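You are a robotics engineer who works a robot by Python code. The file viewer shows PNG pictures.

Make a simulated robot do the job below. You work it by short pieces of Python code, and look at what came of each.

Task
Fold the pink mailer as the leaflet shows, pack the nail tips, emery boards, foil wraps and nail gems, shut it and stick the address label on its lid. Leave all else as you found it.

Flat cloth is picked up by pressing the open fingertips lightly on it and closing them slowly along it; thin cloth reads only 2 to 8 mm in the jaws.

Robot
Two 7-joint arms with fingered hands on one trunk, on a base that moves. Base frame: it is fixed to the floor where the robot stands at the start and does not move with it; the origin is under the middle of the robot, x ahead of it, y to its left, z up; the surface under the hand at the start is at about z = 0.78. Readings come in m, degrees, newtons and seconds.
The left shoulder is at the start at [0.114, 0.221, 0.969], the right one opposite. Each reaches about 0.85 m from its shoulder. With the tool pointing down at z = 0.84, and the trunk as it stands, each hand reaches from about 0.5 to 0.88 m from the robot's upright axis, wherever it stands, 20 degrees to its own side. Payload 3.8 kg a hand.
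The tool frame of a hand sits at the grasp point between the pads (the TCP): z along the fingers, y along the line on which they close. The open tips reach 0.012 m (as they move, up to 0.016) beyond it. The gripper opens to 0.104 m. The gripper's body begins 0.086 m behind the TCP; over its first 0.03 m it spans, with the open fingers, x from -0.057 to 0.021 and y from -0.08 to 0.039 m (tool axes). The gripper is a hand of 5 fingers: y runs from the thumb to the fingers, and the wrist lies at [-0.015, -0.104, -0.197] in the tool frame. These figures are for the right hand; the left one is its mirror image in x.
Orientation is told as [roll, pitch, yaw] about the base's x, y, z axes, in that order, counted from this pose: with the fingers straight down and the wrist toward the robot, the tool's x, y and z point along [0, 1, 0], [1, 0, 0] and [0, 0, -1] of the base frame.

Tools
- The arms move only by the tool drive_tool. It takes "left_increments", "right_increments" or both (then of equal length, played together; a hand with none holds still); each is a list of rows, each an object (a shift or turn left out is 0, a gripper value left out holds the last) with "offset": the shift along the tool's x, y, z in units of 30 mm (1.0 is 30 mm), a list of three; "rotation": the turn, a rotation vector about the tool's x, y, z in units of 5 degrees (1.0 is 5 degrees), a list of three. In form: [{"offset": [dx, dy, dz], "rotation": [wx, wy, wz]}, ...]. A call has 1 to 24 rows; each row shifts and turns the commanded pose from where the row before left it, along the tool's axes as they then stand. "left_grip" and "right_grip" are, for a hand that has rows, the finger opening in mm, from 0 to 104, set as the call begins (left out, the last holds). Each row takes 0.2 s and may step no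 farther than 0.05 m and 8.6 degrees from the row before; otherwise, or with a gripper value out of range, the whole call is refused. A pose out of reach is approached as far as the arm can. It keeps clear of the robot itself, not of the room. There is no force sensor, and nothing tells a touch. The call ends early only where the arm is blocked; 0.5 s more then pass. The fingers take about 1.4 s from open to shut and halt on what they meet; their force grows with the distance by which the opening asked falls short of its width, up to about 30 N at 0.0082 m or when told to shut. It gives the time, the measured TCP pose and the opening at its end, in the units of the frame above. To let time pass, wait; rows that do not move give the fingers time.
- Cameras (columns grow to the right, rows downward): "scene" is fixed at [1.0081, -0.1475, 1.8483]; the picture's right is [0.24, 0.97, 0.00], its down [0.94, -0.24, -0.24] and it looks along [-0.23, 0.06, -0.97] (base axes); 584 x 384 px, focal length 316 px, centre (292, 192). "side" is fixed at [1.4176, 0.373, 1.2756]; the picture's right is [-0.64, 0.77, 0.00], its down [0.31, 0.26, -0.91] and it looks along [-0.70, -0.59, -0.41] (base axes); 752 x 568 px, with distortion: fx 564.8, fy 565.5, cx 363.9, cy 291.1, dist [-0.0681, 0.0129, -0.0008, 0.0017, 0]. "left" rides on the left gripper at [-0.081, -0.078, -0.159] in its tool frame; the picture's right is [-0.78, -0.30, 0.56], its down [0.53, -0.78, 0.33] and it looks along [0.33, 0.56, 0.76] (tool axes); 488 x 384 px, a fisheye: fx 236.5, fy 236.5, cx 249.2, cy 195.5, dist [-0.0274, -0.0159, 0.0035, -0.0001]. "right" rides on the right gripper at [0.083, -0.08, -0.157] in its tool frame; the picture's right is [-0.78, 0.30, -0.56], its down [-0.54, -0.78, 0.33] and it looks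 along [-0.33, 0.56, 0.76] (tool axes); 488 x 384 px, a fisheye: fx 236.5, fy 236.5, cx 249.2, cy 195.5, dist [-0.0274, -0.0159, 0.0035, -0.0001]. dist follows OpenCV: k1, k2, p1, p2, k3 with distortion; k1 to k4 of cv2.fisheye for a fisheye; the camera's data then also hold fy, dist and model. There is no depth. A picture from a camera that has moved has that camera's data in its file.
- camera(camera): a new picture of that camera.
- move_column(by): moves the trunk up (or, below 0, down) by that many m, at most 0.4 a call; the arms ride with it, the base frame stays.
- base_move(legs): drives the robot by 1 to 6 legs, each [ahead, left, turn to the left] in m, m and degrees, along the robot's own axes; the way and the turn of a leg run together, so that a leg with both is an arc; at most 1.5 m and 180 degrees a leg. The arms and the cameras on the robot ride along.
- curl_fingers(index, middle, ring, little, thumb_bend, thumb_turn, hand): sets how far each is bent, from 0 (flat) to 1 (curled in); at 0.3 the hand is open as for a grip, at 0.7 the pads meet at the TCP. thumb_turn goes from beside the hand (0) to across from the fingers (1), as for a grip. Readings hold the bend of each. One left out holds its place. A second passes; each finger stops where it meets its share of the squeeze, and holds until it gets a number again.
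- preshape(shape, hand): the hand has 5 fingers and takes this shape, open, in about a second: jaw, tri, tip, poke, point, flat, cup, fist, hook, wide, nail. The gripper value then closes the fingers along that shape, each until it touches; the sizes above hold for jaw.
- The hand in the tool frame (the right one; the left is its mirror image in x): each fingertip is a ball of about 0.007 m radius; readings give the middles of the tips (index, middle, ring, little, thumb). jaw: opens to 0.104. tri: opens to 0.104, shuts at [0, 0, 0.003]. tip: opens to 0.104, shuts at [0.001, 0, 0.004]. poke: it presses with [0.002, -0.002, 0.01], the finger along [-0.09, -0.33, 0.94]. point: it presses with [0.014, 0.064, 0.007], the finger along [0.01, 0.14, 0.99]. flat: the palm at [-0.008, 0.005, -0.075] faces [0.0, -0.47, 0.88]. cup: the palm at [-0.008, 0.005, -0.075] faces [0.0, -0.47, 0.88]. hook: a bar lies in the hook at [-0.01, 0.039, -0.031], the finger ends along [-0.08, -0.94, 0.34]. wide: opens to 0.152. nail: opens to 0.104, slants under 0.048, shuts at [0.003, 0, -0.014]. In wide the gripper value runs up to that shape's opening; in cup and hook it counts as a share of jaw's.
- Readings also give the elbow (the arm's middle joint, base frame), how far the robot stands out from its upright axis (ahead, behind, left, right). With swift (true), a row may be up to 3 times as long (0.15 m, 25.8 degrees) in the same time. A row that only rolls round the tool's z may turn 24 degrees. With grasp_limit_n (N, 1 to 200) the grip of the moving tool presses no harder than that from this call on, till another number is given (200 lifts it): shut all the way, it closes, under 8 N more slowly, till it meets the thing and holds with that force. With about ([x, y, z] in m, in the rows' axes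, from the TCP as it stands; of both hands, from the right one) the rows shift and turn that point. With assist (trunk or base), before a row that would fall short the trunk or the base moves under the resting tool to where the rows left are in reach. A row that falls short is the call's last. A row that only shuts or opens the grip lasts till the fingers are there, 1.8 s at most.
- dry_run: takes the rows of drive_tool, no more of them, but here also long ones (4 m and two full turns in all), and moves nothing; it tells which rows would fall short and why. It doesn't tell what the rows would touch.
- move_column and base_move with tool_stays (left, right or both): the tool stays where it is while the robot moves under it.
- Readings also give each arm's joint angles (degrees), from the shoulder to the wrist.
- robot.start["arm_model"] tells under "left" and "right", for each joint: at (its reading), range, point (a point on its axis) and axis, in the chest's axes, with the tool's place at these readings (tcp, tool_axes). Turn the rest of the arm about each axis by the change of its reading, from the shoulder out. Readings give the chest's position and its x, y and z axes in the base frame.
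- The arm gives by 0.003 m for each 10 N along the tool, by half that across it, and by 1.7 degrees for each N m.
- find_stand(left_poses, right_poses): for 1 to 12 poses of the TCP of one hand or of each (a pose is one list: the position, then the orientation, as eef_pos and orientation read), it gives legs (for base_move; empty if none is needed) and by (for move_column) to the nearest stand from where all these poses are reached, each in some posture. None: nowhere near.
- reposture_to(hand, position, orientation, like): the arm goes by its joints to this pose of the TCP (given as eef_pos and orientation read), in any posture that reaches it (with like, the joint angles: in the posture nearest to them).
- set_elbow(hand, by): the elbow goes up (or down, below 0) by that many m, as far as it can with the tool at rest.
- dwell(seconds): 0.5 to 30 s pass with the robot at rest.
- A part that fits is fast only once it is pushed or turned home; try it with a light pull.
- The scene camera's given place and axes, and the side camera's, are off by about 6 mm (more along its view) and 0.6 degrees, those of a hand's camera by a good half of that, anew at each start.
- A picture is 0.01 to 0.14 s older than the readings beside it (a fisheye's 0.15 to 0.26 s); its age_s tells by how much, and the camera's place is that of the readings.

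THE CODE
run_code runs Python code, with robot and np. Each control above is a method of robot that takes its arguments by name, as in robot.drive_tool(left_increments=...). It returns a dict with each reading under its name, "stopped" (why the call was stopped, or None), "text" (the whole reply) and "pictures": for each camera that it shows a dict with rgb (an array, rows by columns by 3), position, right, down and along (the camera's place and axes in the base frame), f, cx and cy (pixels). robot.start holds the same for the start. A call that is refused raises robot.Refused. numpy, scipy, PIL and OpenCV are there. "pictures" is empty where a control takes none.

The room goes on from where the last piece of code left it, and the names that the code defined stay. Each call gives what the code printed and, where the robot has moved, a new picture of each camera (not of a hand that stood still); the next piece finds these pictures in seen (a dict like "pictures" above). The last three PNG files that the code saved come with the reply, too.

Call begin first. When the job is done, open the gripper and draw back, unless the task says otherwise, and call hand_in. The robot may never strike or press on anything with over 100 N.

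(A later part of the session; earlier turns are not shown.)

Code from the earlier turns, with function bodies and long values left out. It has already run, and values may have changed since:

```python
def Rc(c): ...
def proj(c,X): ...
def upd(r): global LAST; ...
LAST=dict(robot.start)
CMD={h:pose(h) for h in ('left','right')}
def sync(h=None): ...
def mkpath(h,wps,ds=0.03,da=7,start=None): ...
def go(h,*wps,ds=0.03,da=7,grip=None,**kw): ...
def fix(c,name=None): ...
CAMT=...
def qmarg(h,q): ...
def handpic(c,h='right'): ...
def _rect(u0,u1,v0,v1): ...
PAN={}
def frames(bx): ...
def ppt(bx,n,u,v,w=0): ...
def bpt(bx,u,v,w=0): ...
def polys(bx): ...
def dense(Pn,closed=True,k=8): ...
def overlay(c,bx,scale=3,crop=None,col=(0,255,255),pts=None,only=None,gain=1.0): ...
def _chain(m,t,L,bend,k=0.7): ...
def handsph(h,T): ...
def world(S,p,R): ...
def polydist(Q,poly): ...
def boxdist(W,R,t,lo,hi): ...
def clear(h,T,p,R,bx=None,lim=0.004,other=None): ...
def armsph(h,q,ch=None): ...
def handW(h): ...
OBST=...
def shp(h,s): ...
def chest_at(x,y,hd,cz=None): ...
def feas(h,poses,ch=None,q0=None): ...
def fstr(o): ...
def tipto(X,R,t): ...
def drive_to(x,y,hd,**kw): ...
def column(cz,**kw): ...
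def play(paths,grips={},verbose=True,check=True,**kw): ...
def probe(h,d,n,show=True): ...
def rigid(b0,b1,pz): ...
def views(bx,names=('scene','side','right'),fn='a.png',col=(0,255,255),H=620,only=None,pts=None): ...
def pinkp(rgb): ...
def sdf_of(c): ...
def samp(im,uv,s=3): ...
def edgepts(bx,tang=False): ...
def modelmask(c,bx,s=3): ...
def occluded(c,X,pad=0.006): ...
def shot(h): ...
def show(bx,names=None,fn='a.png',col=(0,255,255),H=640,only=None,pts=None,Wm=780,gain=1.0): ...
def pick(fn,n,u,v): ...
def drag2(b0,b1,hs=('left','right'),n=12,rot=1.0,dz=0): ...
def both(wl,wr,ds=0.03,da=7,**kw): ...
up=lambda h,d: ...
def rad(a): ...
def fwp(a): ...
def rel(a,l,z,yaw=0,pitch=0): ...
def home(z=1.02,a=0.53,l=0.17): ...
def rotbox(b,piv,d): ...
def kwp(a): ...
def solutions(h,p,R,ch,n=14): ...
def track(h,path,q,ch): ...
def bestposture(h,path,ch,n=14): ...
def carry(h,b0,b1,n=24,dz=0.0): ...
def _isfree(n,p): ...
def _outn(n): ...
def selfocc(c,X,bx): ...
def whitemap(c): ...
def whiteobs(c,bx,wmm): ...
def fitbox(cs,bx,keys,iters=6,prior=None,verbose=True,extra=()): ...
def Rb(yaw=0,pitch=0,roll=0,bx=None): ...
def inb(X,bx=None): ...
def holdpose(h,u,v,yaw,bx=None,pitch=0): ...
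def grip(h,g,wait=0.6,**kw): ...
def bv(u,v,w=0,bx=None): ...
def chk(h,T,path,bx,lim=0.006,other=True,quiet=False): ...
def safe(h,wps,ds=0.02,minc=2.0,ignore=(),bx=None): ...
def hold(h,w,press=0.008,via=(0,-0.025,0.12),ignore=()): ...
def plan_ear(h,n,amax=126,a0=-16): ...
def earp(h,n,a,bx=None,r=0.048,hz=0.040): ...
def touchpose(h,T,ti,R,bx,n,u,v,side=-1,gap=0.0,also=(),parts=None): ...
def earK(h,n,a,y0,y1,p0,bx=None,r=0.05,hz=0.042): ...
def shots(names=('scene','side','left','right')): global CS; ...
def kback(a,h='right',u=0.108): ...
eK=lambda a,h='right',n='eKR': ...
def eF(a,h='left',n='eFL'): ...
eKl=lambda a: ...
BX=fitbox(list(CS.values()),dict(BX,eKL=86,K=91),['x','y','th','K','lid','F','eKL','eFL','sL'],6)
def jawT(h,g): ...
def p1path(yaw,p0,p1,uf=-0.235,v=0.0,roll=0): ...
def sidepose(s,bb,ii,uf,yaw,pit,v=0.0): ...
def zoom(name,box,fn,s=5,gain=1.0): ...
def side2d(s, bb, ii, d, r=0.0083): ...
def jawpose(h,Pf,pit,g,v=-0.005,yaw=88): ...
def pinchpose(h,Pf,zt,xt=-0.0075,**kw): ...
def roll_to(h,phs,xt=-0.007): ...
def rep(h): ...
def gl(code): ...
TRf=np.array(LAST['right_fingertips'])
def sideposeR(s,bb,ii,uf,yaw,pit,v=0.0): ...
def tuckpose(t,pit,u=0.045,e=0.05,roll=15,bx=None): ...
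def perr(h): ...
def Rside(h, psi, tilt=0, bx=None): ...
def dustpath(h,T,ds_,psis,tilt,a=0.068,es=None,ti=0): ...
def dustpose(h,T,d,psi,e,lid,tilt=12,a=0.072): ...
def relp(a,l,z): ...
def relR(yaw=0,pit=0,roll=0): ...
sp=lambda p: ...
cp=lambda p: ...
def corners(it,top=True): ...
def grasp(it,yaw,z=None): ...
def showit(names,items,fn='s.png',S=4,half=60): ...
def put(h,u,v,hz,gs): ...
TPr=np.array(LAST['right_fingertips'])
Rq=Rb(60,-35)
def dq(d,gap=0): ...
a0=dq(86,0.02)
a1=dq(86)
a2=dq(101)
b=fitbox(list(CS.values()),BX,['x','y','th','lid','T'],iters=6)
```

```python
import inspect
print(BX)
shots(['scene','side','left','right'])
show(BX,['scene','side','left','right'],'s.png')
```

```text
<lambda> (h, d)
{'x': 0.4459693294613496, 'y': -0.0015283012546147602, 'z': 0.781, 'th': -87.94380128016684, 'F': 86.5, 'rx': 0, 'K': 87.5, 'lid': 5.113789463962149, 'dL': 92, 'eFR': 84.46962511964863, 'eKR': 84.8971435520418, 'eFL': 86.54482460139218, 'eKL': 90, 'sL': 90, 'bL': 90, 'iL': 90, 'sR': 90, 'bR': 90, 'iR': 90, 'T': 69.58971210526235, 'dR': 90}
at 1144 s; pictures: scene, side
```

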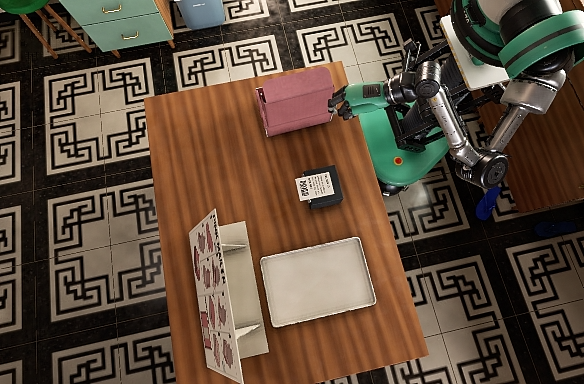

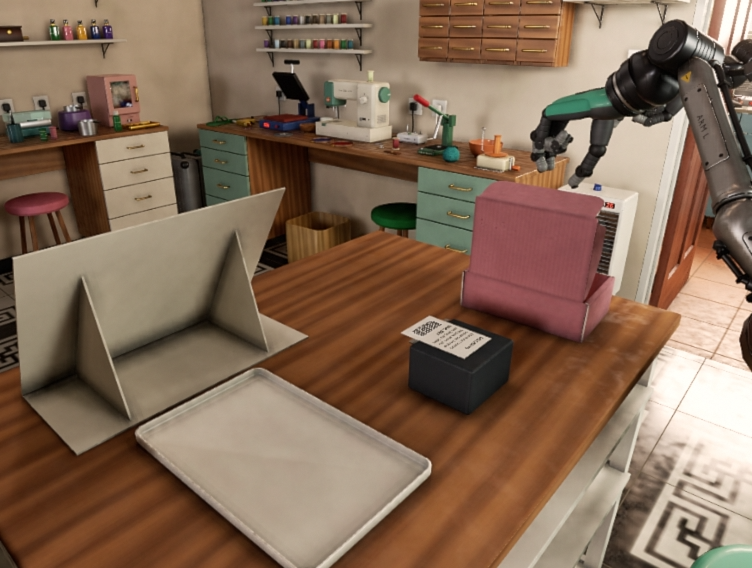

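View /workdir/runs/start0/s.png

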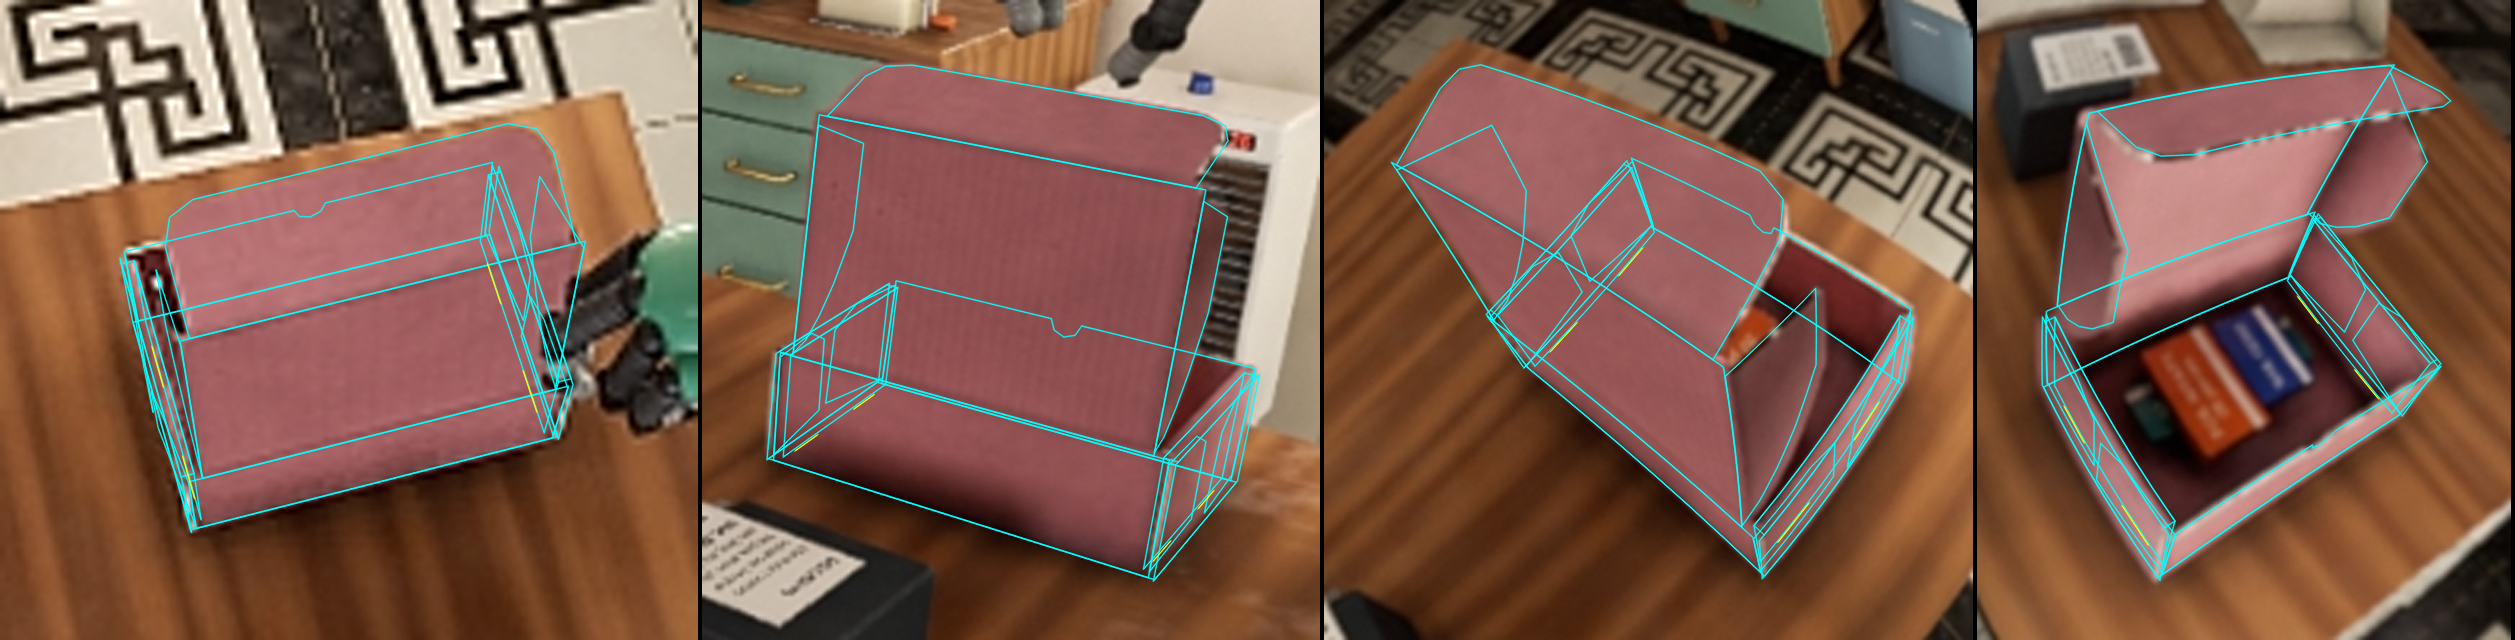

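```python
import os
for k,v in PAN.items(): print(k, v[0], v[1], v[2], np.round(np.array(v[3]),4).tolist())
print(OBST)
rep('left'); rep('right'); print({k:LAST[k] for k in LAST if k not in('text','pictures')})
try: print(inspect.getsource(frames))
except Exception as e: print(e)
print(TPr, TRf)
print(handsph('right',TPr)[1])
```

```text
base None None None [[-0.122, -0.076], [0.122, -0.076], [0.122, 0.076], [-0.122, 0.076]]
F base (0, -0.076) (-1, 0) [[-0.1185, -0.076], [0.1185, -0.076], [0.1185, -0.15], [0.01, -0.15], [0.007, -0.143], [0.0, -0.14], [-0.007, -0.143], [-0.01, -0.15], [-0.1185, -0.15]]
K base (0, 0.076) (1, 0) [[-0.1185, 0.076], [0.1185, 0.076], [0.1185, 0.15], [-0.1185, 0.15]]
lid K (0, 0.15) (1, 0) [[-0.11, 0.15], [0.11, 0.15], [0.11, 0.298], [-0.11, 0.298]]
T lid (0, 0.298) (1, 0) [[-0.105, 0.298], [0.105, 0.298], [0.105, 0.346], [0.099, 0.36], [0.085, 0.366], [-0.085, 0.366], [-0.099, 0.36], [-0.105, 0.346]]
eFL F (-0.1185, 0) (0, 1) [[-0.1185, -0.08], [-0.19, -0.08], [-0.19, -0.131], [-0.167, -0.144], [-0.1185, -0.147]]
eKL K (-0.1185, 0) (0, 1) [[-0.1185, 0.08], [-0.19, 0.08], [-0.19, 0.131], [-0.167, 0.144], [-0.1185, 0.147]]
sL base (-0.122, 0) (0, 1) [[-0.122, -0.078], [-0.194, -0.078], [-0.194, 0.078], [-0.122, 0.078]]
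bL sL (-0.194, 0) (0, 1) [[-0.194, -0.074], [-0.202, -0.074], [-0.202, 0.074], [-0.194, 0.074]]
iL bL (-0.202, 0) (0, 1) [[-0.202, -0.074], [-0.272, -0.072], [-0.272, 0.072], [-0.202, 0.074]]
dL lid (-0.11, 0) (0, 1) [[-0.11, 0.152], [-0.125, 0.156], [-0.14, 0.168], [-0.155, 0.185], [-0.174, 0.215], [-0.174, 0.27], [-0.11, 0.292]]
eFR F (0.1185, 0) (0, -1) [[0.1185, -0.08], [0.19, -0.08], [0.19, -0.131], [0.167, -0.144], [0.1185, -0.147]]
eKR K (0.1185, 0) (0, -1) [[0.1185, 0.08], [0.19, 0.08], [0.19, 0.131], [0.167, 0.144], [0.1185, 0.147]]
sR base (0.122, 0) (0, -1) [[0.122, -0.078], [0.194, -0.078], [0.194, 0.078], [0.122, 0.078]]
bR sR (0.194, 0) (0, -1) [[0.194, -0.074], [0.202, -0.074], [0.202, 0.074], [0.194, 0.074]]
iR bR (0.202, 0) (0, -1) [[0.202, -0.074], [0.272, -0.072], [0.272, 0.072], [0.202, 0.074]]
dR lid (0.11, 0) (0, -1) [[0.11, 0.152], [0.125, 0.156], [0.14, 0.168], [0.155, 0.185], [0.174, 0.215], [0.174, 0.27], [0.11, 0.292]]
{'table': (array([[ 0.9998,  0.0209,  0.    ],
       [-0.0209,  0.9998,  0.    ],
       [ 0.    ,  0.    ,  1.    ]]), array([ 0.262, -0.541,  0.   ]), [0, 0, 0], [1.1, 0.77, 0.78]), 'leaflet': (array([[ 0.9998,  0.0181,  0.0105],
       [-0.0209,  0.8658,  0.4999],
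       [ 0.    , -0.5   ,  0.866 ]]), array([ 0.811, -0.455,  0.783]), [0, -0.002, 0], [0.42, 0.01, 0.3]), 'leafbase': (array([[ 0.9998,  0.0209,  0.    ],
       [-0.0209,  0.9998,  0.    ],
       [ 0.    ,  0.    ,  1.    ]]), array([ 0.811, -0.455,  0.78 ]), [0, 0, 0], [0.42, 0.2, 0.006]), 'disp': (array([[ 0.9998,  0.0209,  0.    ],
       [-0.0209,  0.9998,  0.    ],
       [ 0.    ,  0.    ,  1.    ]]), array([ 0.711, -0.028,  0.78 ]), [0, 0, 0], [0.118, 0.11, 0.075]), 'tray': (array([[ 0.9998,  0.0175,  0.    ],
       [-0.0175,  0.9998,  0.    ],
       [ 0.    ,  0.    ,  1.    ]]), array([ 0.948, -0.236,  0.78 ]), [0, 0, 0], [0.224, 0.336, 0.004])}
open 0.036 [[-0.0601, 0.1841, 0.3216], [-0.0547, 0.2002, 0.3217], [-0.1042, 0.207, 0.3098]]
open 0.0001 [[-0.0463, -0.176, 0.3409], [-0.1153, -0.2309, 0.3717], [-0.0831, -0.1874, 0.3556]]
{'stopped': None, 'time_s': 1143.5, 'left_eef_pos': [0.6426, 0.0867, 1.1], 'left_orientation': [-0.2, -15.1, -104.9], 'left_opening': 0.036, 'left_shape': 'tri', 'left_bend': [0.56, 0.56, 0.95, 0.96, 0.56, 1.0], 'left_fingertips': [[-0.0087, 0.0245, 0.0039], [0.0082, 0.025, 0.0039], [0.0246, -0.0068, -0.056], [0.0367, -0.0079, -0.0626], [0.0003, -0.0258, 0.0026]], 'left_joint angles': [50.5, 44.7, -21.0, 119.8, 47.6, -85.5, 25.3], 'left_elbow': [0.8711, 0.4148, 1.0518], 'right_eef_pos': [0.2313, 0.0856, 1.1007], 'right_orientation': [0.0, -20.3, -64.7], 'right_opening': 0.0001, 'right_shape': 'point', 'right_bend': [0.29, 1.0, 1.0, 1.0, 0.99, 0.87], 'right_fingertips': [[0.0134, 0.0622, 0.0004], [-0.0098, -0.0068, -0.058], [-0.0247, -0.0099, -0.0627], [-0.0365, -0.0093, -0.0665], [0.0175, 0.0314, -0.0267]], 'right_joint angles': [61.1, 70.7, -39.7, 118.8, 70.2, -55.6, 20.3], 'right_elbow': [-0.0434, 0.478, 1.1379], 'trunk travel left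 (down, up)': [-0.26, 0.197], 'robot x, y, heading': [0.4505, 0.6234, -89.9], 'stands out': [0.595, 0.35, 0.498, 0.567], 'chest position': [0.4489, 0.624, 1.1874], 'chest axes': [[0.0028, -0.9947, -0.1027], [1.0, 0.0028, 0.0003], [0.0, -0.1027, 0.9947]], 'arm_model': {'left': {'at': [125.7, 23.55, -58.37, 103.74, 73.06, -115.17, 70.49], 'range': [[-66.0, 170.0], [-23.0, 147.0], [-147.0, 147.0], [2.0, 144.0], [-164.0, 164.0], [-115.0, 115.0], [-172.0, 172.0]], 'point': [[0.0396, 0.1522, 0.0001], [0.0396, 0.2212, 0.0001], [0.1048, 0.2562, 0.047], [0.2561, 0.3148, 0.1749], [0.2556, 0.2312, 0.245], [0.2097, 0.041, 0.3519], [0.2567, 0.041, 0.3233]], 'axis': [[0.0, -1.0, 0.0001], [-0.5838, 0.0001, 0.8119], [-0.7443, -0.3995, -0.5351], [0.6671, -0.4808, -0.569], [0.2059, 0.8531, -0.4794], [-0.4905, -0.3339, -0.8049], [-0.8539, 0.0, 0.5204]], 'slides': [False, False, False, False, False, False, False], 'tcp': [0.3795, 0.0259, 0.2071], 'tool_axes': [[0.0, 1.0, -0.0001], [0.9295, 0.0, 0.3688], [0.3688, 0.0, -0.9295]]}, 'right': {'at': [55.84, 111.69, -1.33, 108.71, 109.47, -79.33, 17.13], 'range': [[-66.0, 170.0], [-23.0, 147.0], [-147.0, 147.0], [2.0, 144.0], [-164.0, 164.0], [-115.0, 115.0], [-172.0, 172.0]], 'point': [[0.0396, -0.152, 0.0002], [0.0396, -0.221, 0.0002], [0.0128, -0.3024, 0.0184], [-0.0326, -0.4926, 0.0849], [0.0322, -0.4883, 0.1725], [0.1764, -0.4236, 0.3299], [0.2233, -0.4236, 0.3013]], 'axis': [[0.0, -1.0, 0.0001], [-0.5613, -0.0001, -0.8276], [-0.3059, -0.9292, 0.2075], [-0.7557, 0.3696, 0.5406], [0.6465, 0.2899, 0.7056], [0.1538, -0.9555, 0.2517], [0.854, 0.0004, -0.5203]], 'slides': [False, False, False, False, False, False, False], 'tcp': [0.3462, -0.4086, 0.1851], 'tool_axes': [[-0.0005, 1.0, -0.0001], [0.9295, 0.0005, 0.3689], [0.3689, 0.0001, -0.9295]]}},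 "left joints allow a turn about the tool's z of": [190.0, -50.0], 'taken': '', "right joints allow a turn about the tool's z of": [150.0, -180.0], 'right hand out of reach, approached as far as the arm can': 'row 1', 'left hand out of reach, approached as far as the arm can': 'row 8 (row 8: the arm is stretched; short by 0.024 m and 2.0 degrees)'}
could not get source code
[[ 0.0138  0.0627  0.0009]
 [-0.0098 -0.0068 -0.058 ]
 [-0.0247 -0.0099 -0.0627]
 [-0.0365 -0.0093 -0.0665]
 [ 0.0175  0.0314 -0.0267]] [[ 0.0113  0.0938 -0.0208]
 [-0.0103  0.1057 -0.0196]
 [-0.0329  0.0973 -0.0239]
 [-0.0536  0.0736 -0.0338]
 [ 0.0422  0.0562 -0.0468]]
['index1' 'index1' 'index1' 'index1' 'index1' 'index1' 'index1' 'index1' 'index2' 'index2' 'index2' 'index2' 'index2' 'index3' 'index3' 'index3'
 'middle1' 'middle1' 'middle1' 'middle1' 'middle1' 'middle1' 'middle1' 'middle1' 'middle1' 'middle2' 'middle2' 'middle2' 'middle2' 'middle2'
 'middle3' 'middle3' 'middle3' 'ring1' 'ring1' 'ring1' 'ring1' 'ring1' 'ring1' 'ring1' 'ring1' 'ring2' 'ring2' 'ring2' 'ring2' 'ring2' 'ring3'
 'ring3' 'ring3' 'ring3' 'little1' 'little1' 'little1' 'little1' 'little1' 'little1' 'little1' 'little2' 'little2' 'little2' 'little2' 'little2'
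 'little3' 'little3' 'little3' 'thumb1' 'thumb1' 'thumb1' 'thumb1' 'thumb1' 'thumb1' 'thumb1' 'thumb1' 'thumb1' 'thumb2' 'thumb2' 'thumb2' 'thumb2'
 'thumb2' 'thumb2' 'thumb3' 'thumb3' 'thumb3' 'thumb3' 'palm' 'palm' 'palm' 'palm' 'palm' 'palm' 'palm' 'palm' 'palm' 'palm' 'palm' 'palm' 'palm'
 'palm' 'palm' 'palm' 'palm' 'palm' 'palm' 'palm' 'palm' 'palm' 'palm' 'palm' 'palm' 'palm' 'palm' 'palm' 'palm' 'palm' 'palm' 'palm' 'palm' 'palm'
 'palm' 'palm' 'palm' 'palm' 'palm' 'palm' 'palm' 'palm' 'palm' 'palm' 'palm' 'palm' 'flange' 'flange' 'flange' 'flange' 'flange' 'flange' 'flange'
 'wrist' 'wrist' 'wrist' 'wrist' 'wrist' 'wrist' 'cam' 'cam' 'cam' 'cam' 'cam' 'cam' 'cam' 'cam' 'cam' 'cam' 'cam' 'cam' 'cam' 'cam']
at 1144 s; pictures: none, as the robot has not moved
```

```python
def bxa(al,T=None,K=None,bx=None):
    b=dict(bx or BX)
    if K is not None: b['K']=K
    b['lid']=180-al-b['K']
    if T is not None: b['T']=T
    return b
U0=-0.02
def r_tuck(al,T,e,pit,gap=0.0,K=None,u=U0,yaw=0):
    b=bxa(al,T,K); R=Rb(yaw,pit); return tipto(ppt(b,'T',u,0.298+e,-(0.008+gap)),R,TPr[0]),R
TL=np.array(LAST['left_fingertips'])
def triT(g):
    T=TL.copy(); T[0,1]=T[1,1]=0.007+g/2000; T[4,1]=-0.008-g/2000; return T
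def l_hold(al,g,hth=0.055,gap=0.0,K=None,u=U0):
    # thumb against the back wall, index/middle on the lid
    b=bxa(al,None,K); T=triT(g); th=ppt(b,'K',u,0.076+hth,-(0.008+gap)); f=(T[0]+T[1])/2
    Rl,tl=frames(b)['lid']; best=None
    for pit in np.arange(-70,10,0.1):
        R=Rb(180,pit); X=th+R@(f-T[4]); Q=(X-tl)@Rl
        e=abs(Q[2]+0.008+gap)
        if best is None or e<best[0]: best=(e,pit,Q[1]-0.15)
    R=Rb(180,best[1]); return (th-R@T[4],R),best
for al in (36,28,20,10,0):
    w,bst=l_hold(al,96); print(al,np.round(inb(w[0]),3),np.round(bst,3), clear('left',triT(96),*w,bx=bxa(al,100),lim=0.01))
for al,T,e,pit in [(87.4,70,0.02,0),(70,73,0.02,0),(50,75,0.02,-5),(36,76,0.02,-10),(28,70,0.04,-40),(28,105,0.04,-40),(28,105,0.04,-55),(22,105,0.035,-55)]:
    w=r_tuck(al,T,e,pit); print(al,T,np.round(inb(w[0]),3),clear('right',TPr,*w,bx=bxa(al,T),lim=0.012))
pr=[r_tuck(87.4,70,0.02,0,0.03),r_tuck(87.4,70,0.02,0),r_tuck(60,74,0.02,0),r_tuck(36,76,0.02,-10),r_tuck(28,70,0.04,-40),r_tuck(28,105,0.04,-50),r_tuck(0,90,-0.01,0)]
pl=[l_hold(36,96,gap=0.03)[0],l_hold(36,96)[0],l_hold(28,96)[0],l_hold(10,96)[0],l_hold(0,96)[0]]
for y in (0.62,0.58):
  for cz in (1.187,1.10,1.03):
    ch=chest_at(0.45,y,-90,cz)
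    print(y,cz,'R',fstr(feas('right',pr,ch)),'\n    L',fstr(feas('left',pl,ch)))
```

```text
36 [-0.02   0.05   0.097] [  0.    -46.8     0.092] {'K': ('thumb3', -0.0), 'lid': ('index3', 0.1)}
28 [-0.02   0.045  0.093] [  0.    -39.9     0.093] {'K': ('thumb3', -0.0), 'lid': ('index3', -0.1)}
20 [-0.02   0.041  0.087] [  0.    -33.      0.095] {'K': ('thumb3', -0.0), 'lid': ('index3', -0.0)}
10 [-0.02   0.036  0.08 ] [  0.    -24.1     0.098] {'K': ('thumb3', -0.0), 'lid': ('middle3', -0.0)}
0 [-0.02   0.033  0.072] [  0.  -14.9   0.1] {'K': ('thumb3', -0.0), 'lid': ('index3', -0.0)}
Traceback (most recent call last):
  File "code182", line 25, in <module>
    w=r_tuck(al,T,e,pit); print(al,T,np.round(inb(w[0]),3),clear('right',TPr,*w,bx=bxa(al,T),lim=0.012))
                                              ~~~^^^^^^
ValueError: setting an array element with a sequence. The requested array has an inhomogeneous shape after 2 dimensions. The detected shape was (2, 3) + inhomogeneous part.
at 1144 s; pictures: none, as the robot has not moved
```

```python
def r_tuck(al,T,e,pit,gap=0.0,K=None,u=U0,yaw=0):
    b=bxa(al,T,K); R=Rb(yaw,pit); return tipto(ppt(b,'T',u,0.298+e,-(0.008+gap)),R,TPr[0])
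def r_lid(al,a,pit,gap=0.0,K=None,u=U0,yaw=0):
    b=bxa(al,None,K); R=Rb(yaw,pit); return tipto(ppt(b,'lid',u,0.15+a,-(0.008+gap)),R,TPr[0])
for al,T,e,pit in [(87.4,70,0.02,0),(70,73,0.02,0),(50,75,0.02,-5),(36,76,0.02,-10),(28,70,0.04,-40),(28,105,0.04,-40),(28,105,0.04,-55),(22,105,0.035,-55)]:
    w=r_tuck(al,T,e,pit); print(al,T,np.round(inb(w[0]),3),clear('right',TPr,*w,bx=bxa(al,T),lim=0.012))
pr=[r_tuck(87.4,70,0.02,0,0.03),r_tuck(87.4,70,0.02,0),r_tuck(60,74,0.02,0),r_tuck(36,76,0.02,-10),r_tuck(28,70,0.04,-40),r_tuck(28,105,0.04,-50),r_lid(0,0.135,0)]
pl=[l_hold(36,96,gap=0.03)[0],l_hold(36,96)[0],l_hold(28,96)[0],l_hold(10,96)[0],l_hold(0,96)[0]]
for y in (0.62,0.58):
  for cz in (1.187,1.10,1.03):
    ch=chest_at(0.45,y,-90,cz)
    print(y,cz,'R',fstr(feas('right',pr,ch)),'\n    L',fstr(feas('left',pl,ch)))
```

```text
87.4 70 [-0.006 -0.007  0.236] {'T': ('index3', 0.0)}
70 73 [-0.006 -0.054  0.221] {'T': ('index3', -0.0)}
50 75 [-0.006 -0.1    0.182] {'T': ('index3', 0.0)}
36 76 [-0.006 -0.123  0.144] {'T': ('index3', 0.0)}
28 70 [-0.006 -0.135  0.083] {'T': ('index3', 0.0)}
28 105 [-0.006 -0.117  0.067] {'T': ('index3', -0.0)}
28 105 [-0.006 -0.105  0.055] {'T': ('index3', -0.0)}
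22 105 [-0.006 -0.107  0.045] {'T': ('index3', 0.0)}
0.62 1.187 R err 0.060 marg 3 q [ 91   5 -58  35  95 -88 -63] [ 82   2 -46   5  83 -84 -96] 
    L err 0.015 marg 19 q [  57   11  -16   25  110  -91 -104] [ 61  11 -38  44  87 -75 -78]
0.62 1.1 R err 0.000 marg 19 q [105  10 -59  46 100 -93 -52] [ 81  27 -53  60  93 -87 -66] 
    L err 0.000 marg 30 q [ 53  19 -16  59 115 -85 -83] [ 68  22 -42  69  91 -77 -59]
0.62 1.03 R err 0.000 marg 18 q [118  10 -58  47 104 -97 -47] [ 92  32 -54  70  99 -90 -57] 
    L err 0.000 marg 34 q [ 56  23 -14  76 116 -81 -70] [ 78  27 -42  80  95 -80 -49]
0.58 1.187 R err 0.049 marg 3 q [ 86  15 -60  58  97 -86 -51] [ 81   2 -42   5  79 -88 -96] 
    L err 0.000 marg 27 q [ 46  15 -17  44 114 -88 -98] [ 53  19 -40  64  88 -73 -69]
0.58 1.1 R err 0.000 marg 24 q [101  18 -59  65 102 -91 -42] [ 75  34 -52  75  94 -86 -59] 
    L err 0.000 marg 34 q [ 44  23 -14  74 116 -81 -79] [ 62  27 -41  83  91 -76 -53]
0.58 1.03 R err 0.000 marg 20 q [115  18 -58  64 107 -95 -37] [ 87  39 -52  84 100 -89 -51] 
    L err 0.000 marg 37 q [ 48  26 -12  89 117 -78 -66] [ 73  31 -41  92  94 -78 -43]
at 1144 s; pictures: none, as the robot has not moved
```

```python
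column(1.09,tool_stays='both')
upd(robot.base_move(legs=[[0.022,0,0]],tool_stays='both')); sync()
print(LAST['robot x, y, heading'],LAST['chest position'],LAST['stopped'],LAST['stands out'])
shots()
b=fitbox(list(CS.values()),dict(BX),['x','y','th','lid','T','F'])
show(b,['scene','side','left','right'],'s1.png')
print(b)
```

```text
chest [0.4489, 0.5878, 1.0858] None
[0.4509, 0.602, -89.9] [0.4488, 0.5665, 1.0843] None [0.574, 0.356, 0.488, 0.569]
fit x=0.4463 y=-0.0003 th=-88.3(0) lid=4.9(0) T=69.3(0) F=85.5(0) | n [183, 215, 208, 287] [0, 0, 11, 48] med 0.83
{'x': 0.44625217492439706, 'y': -0.00025212574725617275, 'z': 0.781, 'th': -88.34181087159718, 'F': 85.45747292386501, 'rx': 0, 'K': 87.5, 'lid': 4.92206584940223, 'dL': 92, 'eFR': 84.46962511964863, 'eKR': 84.8971435520418, 'eFL': 86.54482460139218, 'eKL': 90, 'sL': 90, 'bL': 90, 'iL': 90, 'sR': 90, 'bR': 90, 'iR': 90, 'T': 69.34370880252543, 'dR': 90}
at 1148 s; pictures: scene, side
```

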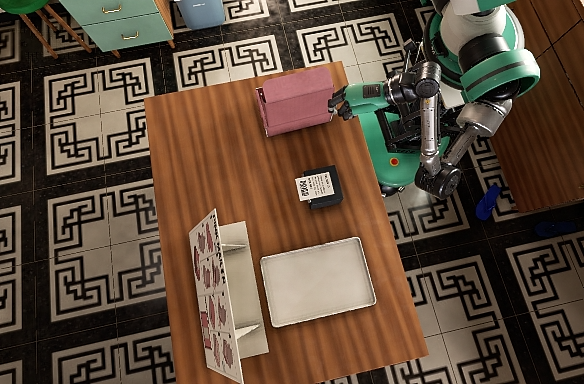

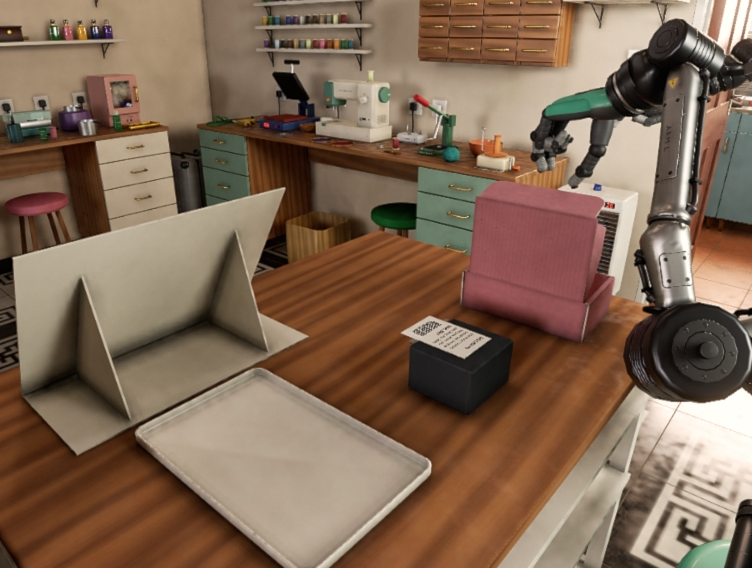

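```python
BX.update({k:b[k] for k in('x','y','th','lid','T')}); BX['F']=86
print(LAST['left_elbow'],LAST['right_elbow'])
al0=180-BX['K']-BX['lid']
w1=r_tuck(al0,69.3,0.02,0,0.02)
wr=[(w1[0]+[-0.03,0.02,0.06],w1[1]),w1]
wl=[(bpt(BX,-0.04,0.19,0.27),Rb(180,-30))]
pr=mkpath('right',wr); pl=mkpath('left',wl)
chk('right',TPr,pr,BX,0.025); chk('left',TL,pl,BX,0.03)
play({'right':pr,'left':pl})
print(LAST['left_elbow'],LAST['right_elbow'],LAST['left_joint angles'],LAST['right_joint angles'])
shots(); show(BX,['scene','side','left','right'],'s1.png')
```

```text
[0.8625, 0.3183, 0.9911] [-0.0427, 0.412, 1.0548]
right 13 clear {'T': ('index3', 20.0, 12)} ik 0.0000 marg 22
left 11 clear {} ik 0.0000 marg 22
  right pos [0.4459 0.0053 1.0359] ori [-0.1 -0.1  1.6] err mm [-0.2 -0.6 -0.7] deg 0.2 open 0.0001 q [ 99  12 -50  58  93 -96 -45]
  left pos [0.6337 0.046  1.0533] ori [   0.   -29.9 -178.1] err mm [-1.3  0.8  2.3] deg 0.3 open 0.036 q [  72   30  -10   77  103 -103  -49]
[0.8122, 0.295, 0.972] [0.1866, 0.2354, 1.0782] [71.6, 30.3, -9.6, 76.6, 103.3, -103.0, -49.2] [99.4, 12.5, -49.6, 57.9, 92.8, -96.0, -45.0]
at 1151 s; pictures: scene, right, left, side
```

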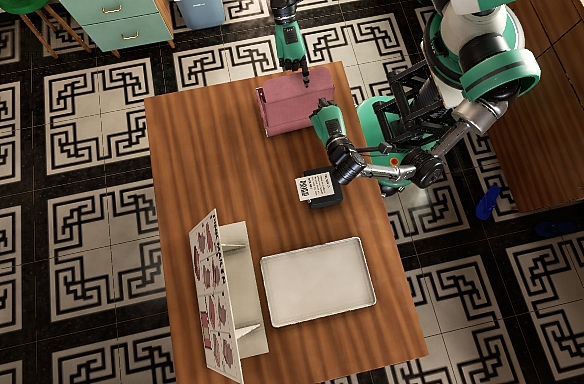

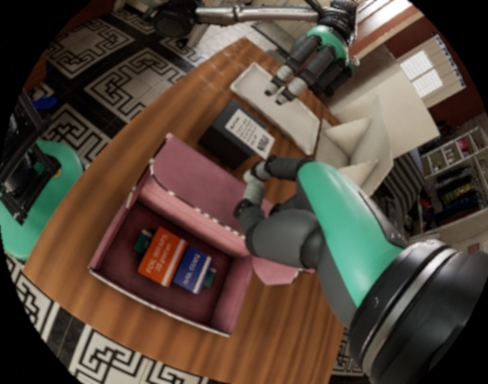

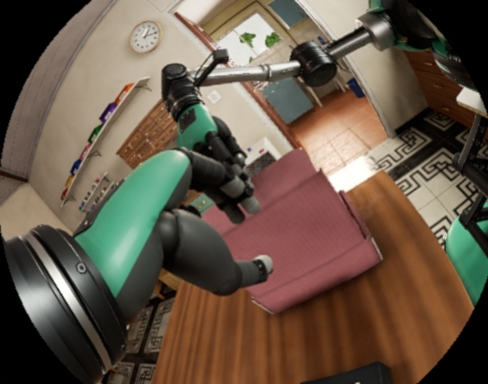

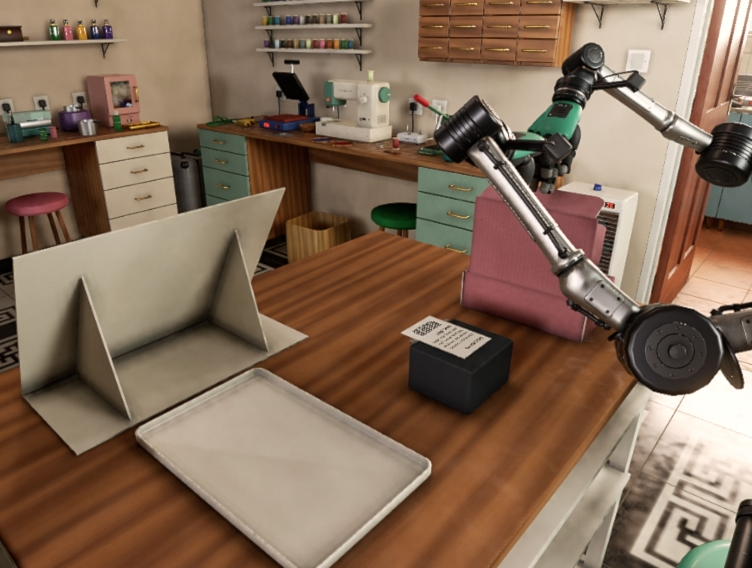

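View /workdir/runs/start0/s1.png

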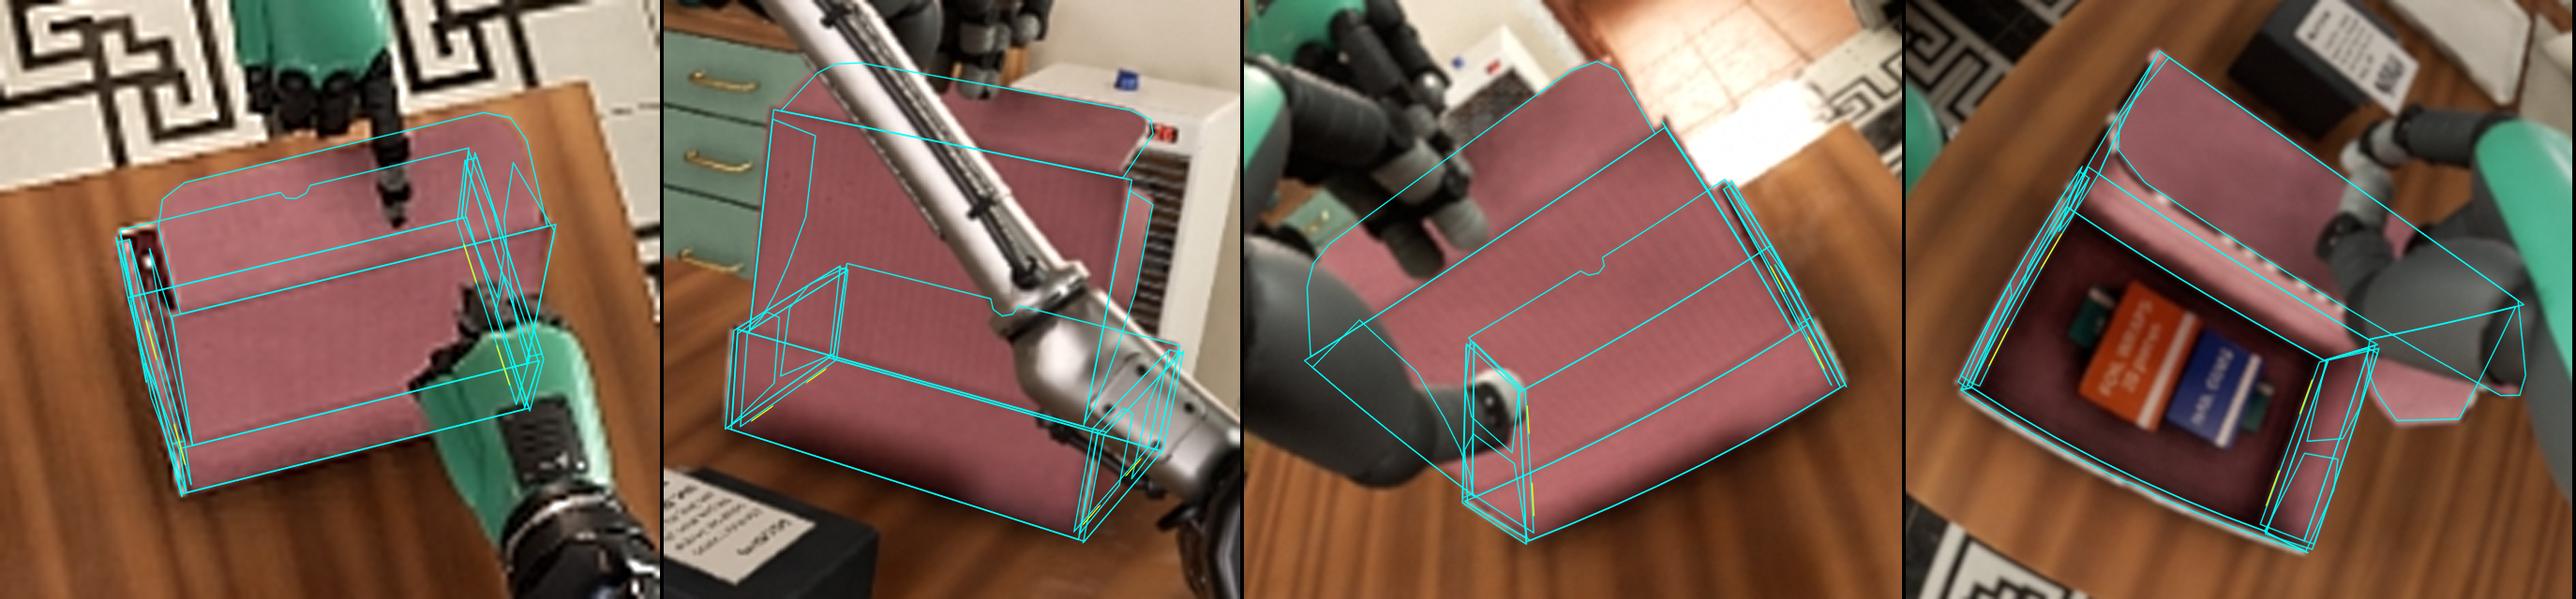

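```python
go('right',r_tuck(al0,69.3,0.02,0,-0.0005),ds=0.008)
wps=[r_tuck(a,71,0.02,0,-0.002) for a in np.arange(al0-3,65,-3)]
go('right',*wps)
shots(); perr('right')
b=fitbox(list(CS.values()),bxa(66,71),['x','y','th','lid','T'])
show(b,['scene','side','left','right'],'s1.png'); print(180-b['K']-b['lid'])
```

```text
right pos [0.4387 0.0045 1.0164] ori [ 0.1 -0.1  1.5] err mm [-1.  -1.3 -0.7] deg 0.2 open 0.0001 q [ 98  15 -51  60  94 -94 -46]
  right pos [0.3825 0.0047 0.9977] ori [ 0.  -0.6  1.4] err mm [-0.9  0.6  1.6] deg 0.7 open 0.0001 q [ 93  22 -49  65  95 -96 -49]
fit x=0.4449 y=0.0009 th=-88.1(0) lid=24.6(0) T=71.5(1) | n [167, 141, 201, 170] [0, 0, 0, 28] med 0.91
67.93704076963044
at 1155 s; pictures: scene, right, side
```

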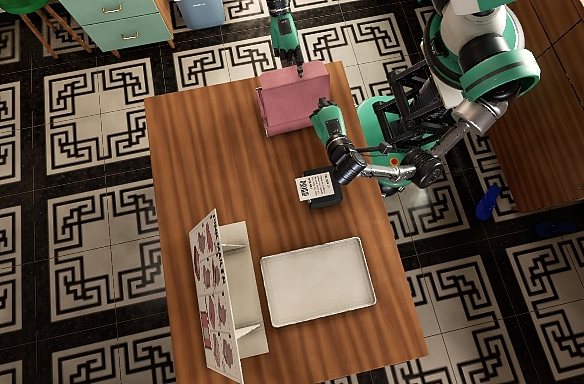

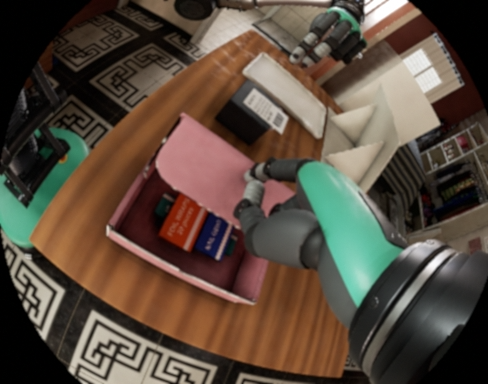

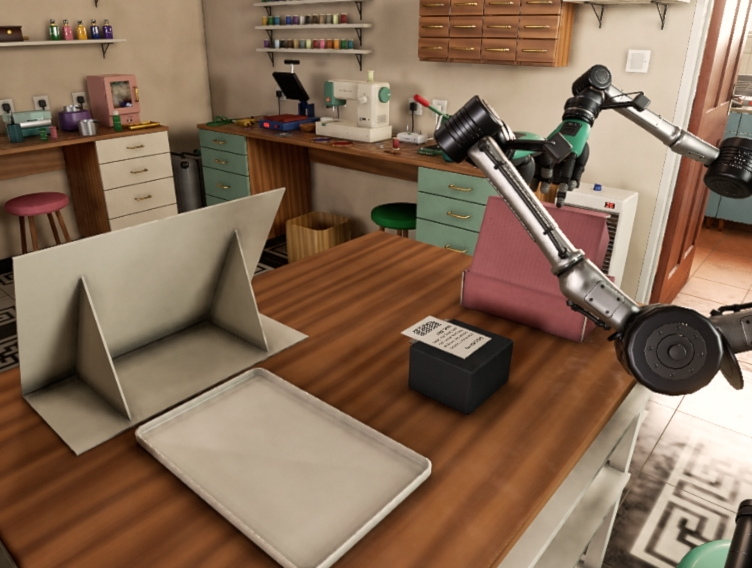

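View /workdir/runs/start0/s1.png

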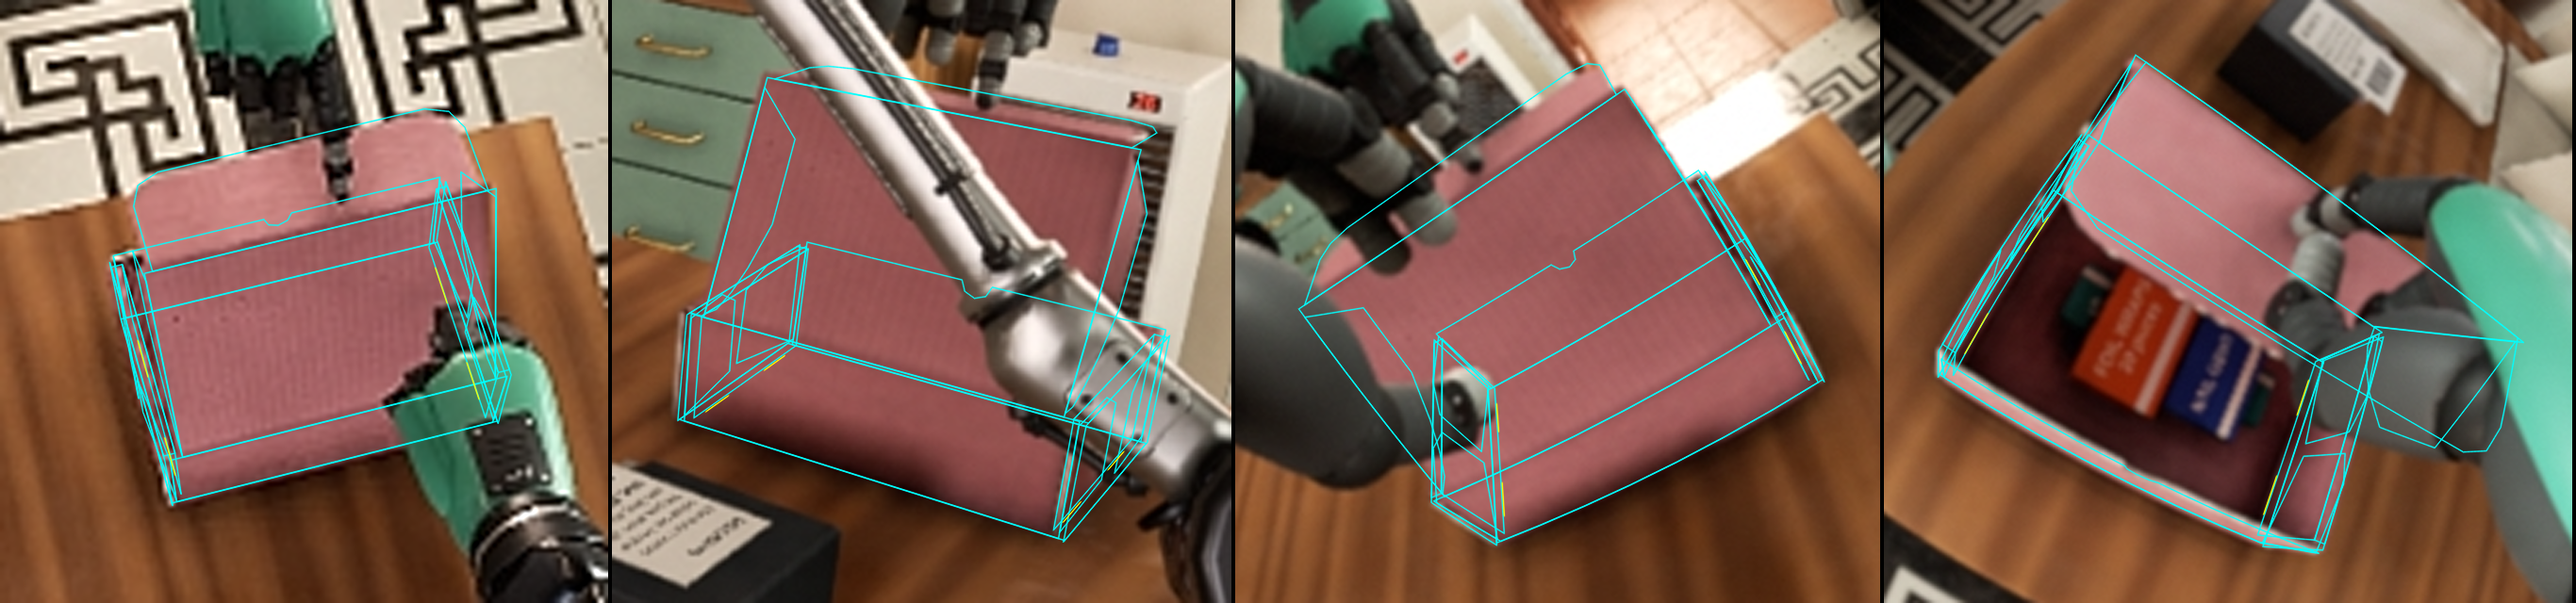

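```python
for a in (62,57,52):
    go('right',r_tuck(a+2.5,72,0.02,0,-0.002),r_tuck(a,72,0.02,0,-0.002))
shots()
b=fitbox(list(CS.values()),bxa(53,72),['x','y','th','lid','T'])
show(b,['scene','side','left','right'],'s1.png'); print(180-b['K']-b['lid'])
zoom('side',(440,180,640,350),'z1.png',5,1.3)
```

```text
right pos [0.3704 0.0049 0.9899] ori [ 0.  -0.6  1.6] err mm [-2.   1.1  1. ] deg 0.6 open 0.0958 q [ 92  24 -48  66  95 -96 -50]
  right pos [0.3596 0.0037 0.9821] ori [ 0.  -0.7  1.6] err mm [-1.6  0.2  1.5] deg 0.7 open 0.0958 q [ 91  25 -48  66  95 -96 -51]
  right pos [0.3482 0.0027 0.9728] ori [ 0.1 -0.8  1.6] err mm [-2.5 -0.5  1.5] deg 0.8 open 0.0 q [ 89  26 -48  67  95 -96 -52]
fit x=0.4440 y=0.0006 th=-88.1(0) lid=40.3(0) T=74.8(1) | n [180, 132, 201, 151] [0, 0, 0, 26] med 0.90
52.187161206565236
at 1158 s; pictures: scene, right, side, z1.png
```

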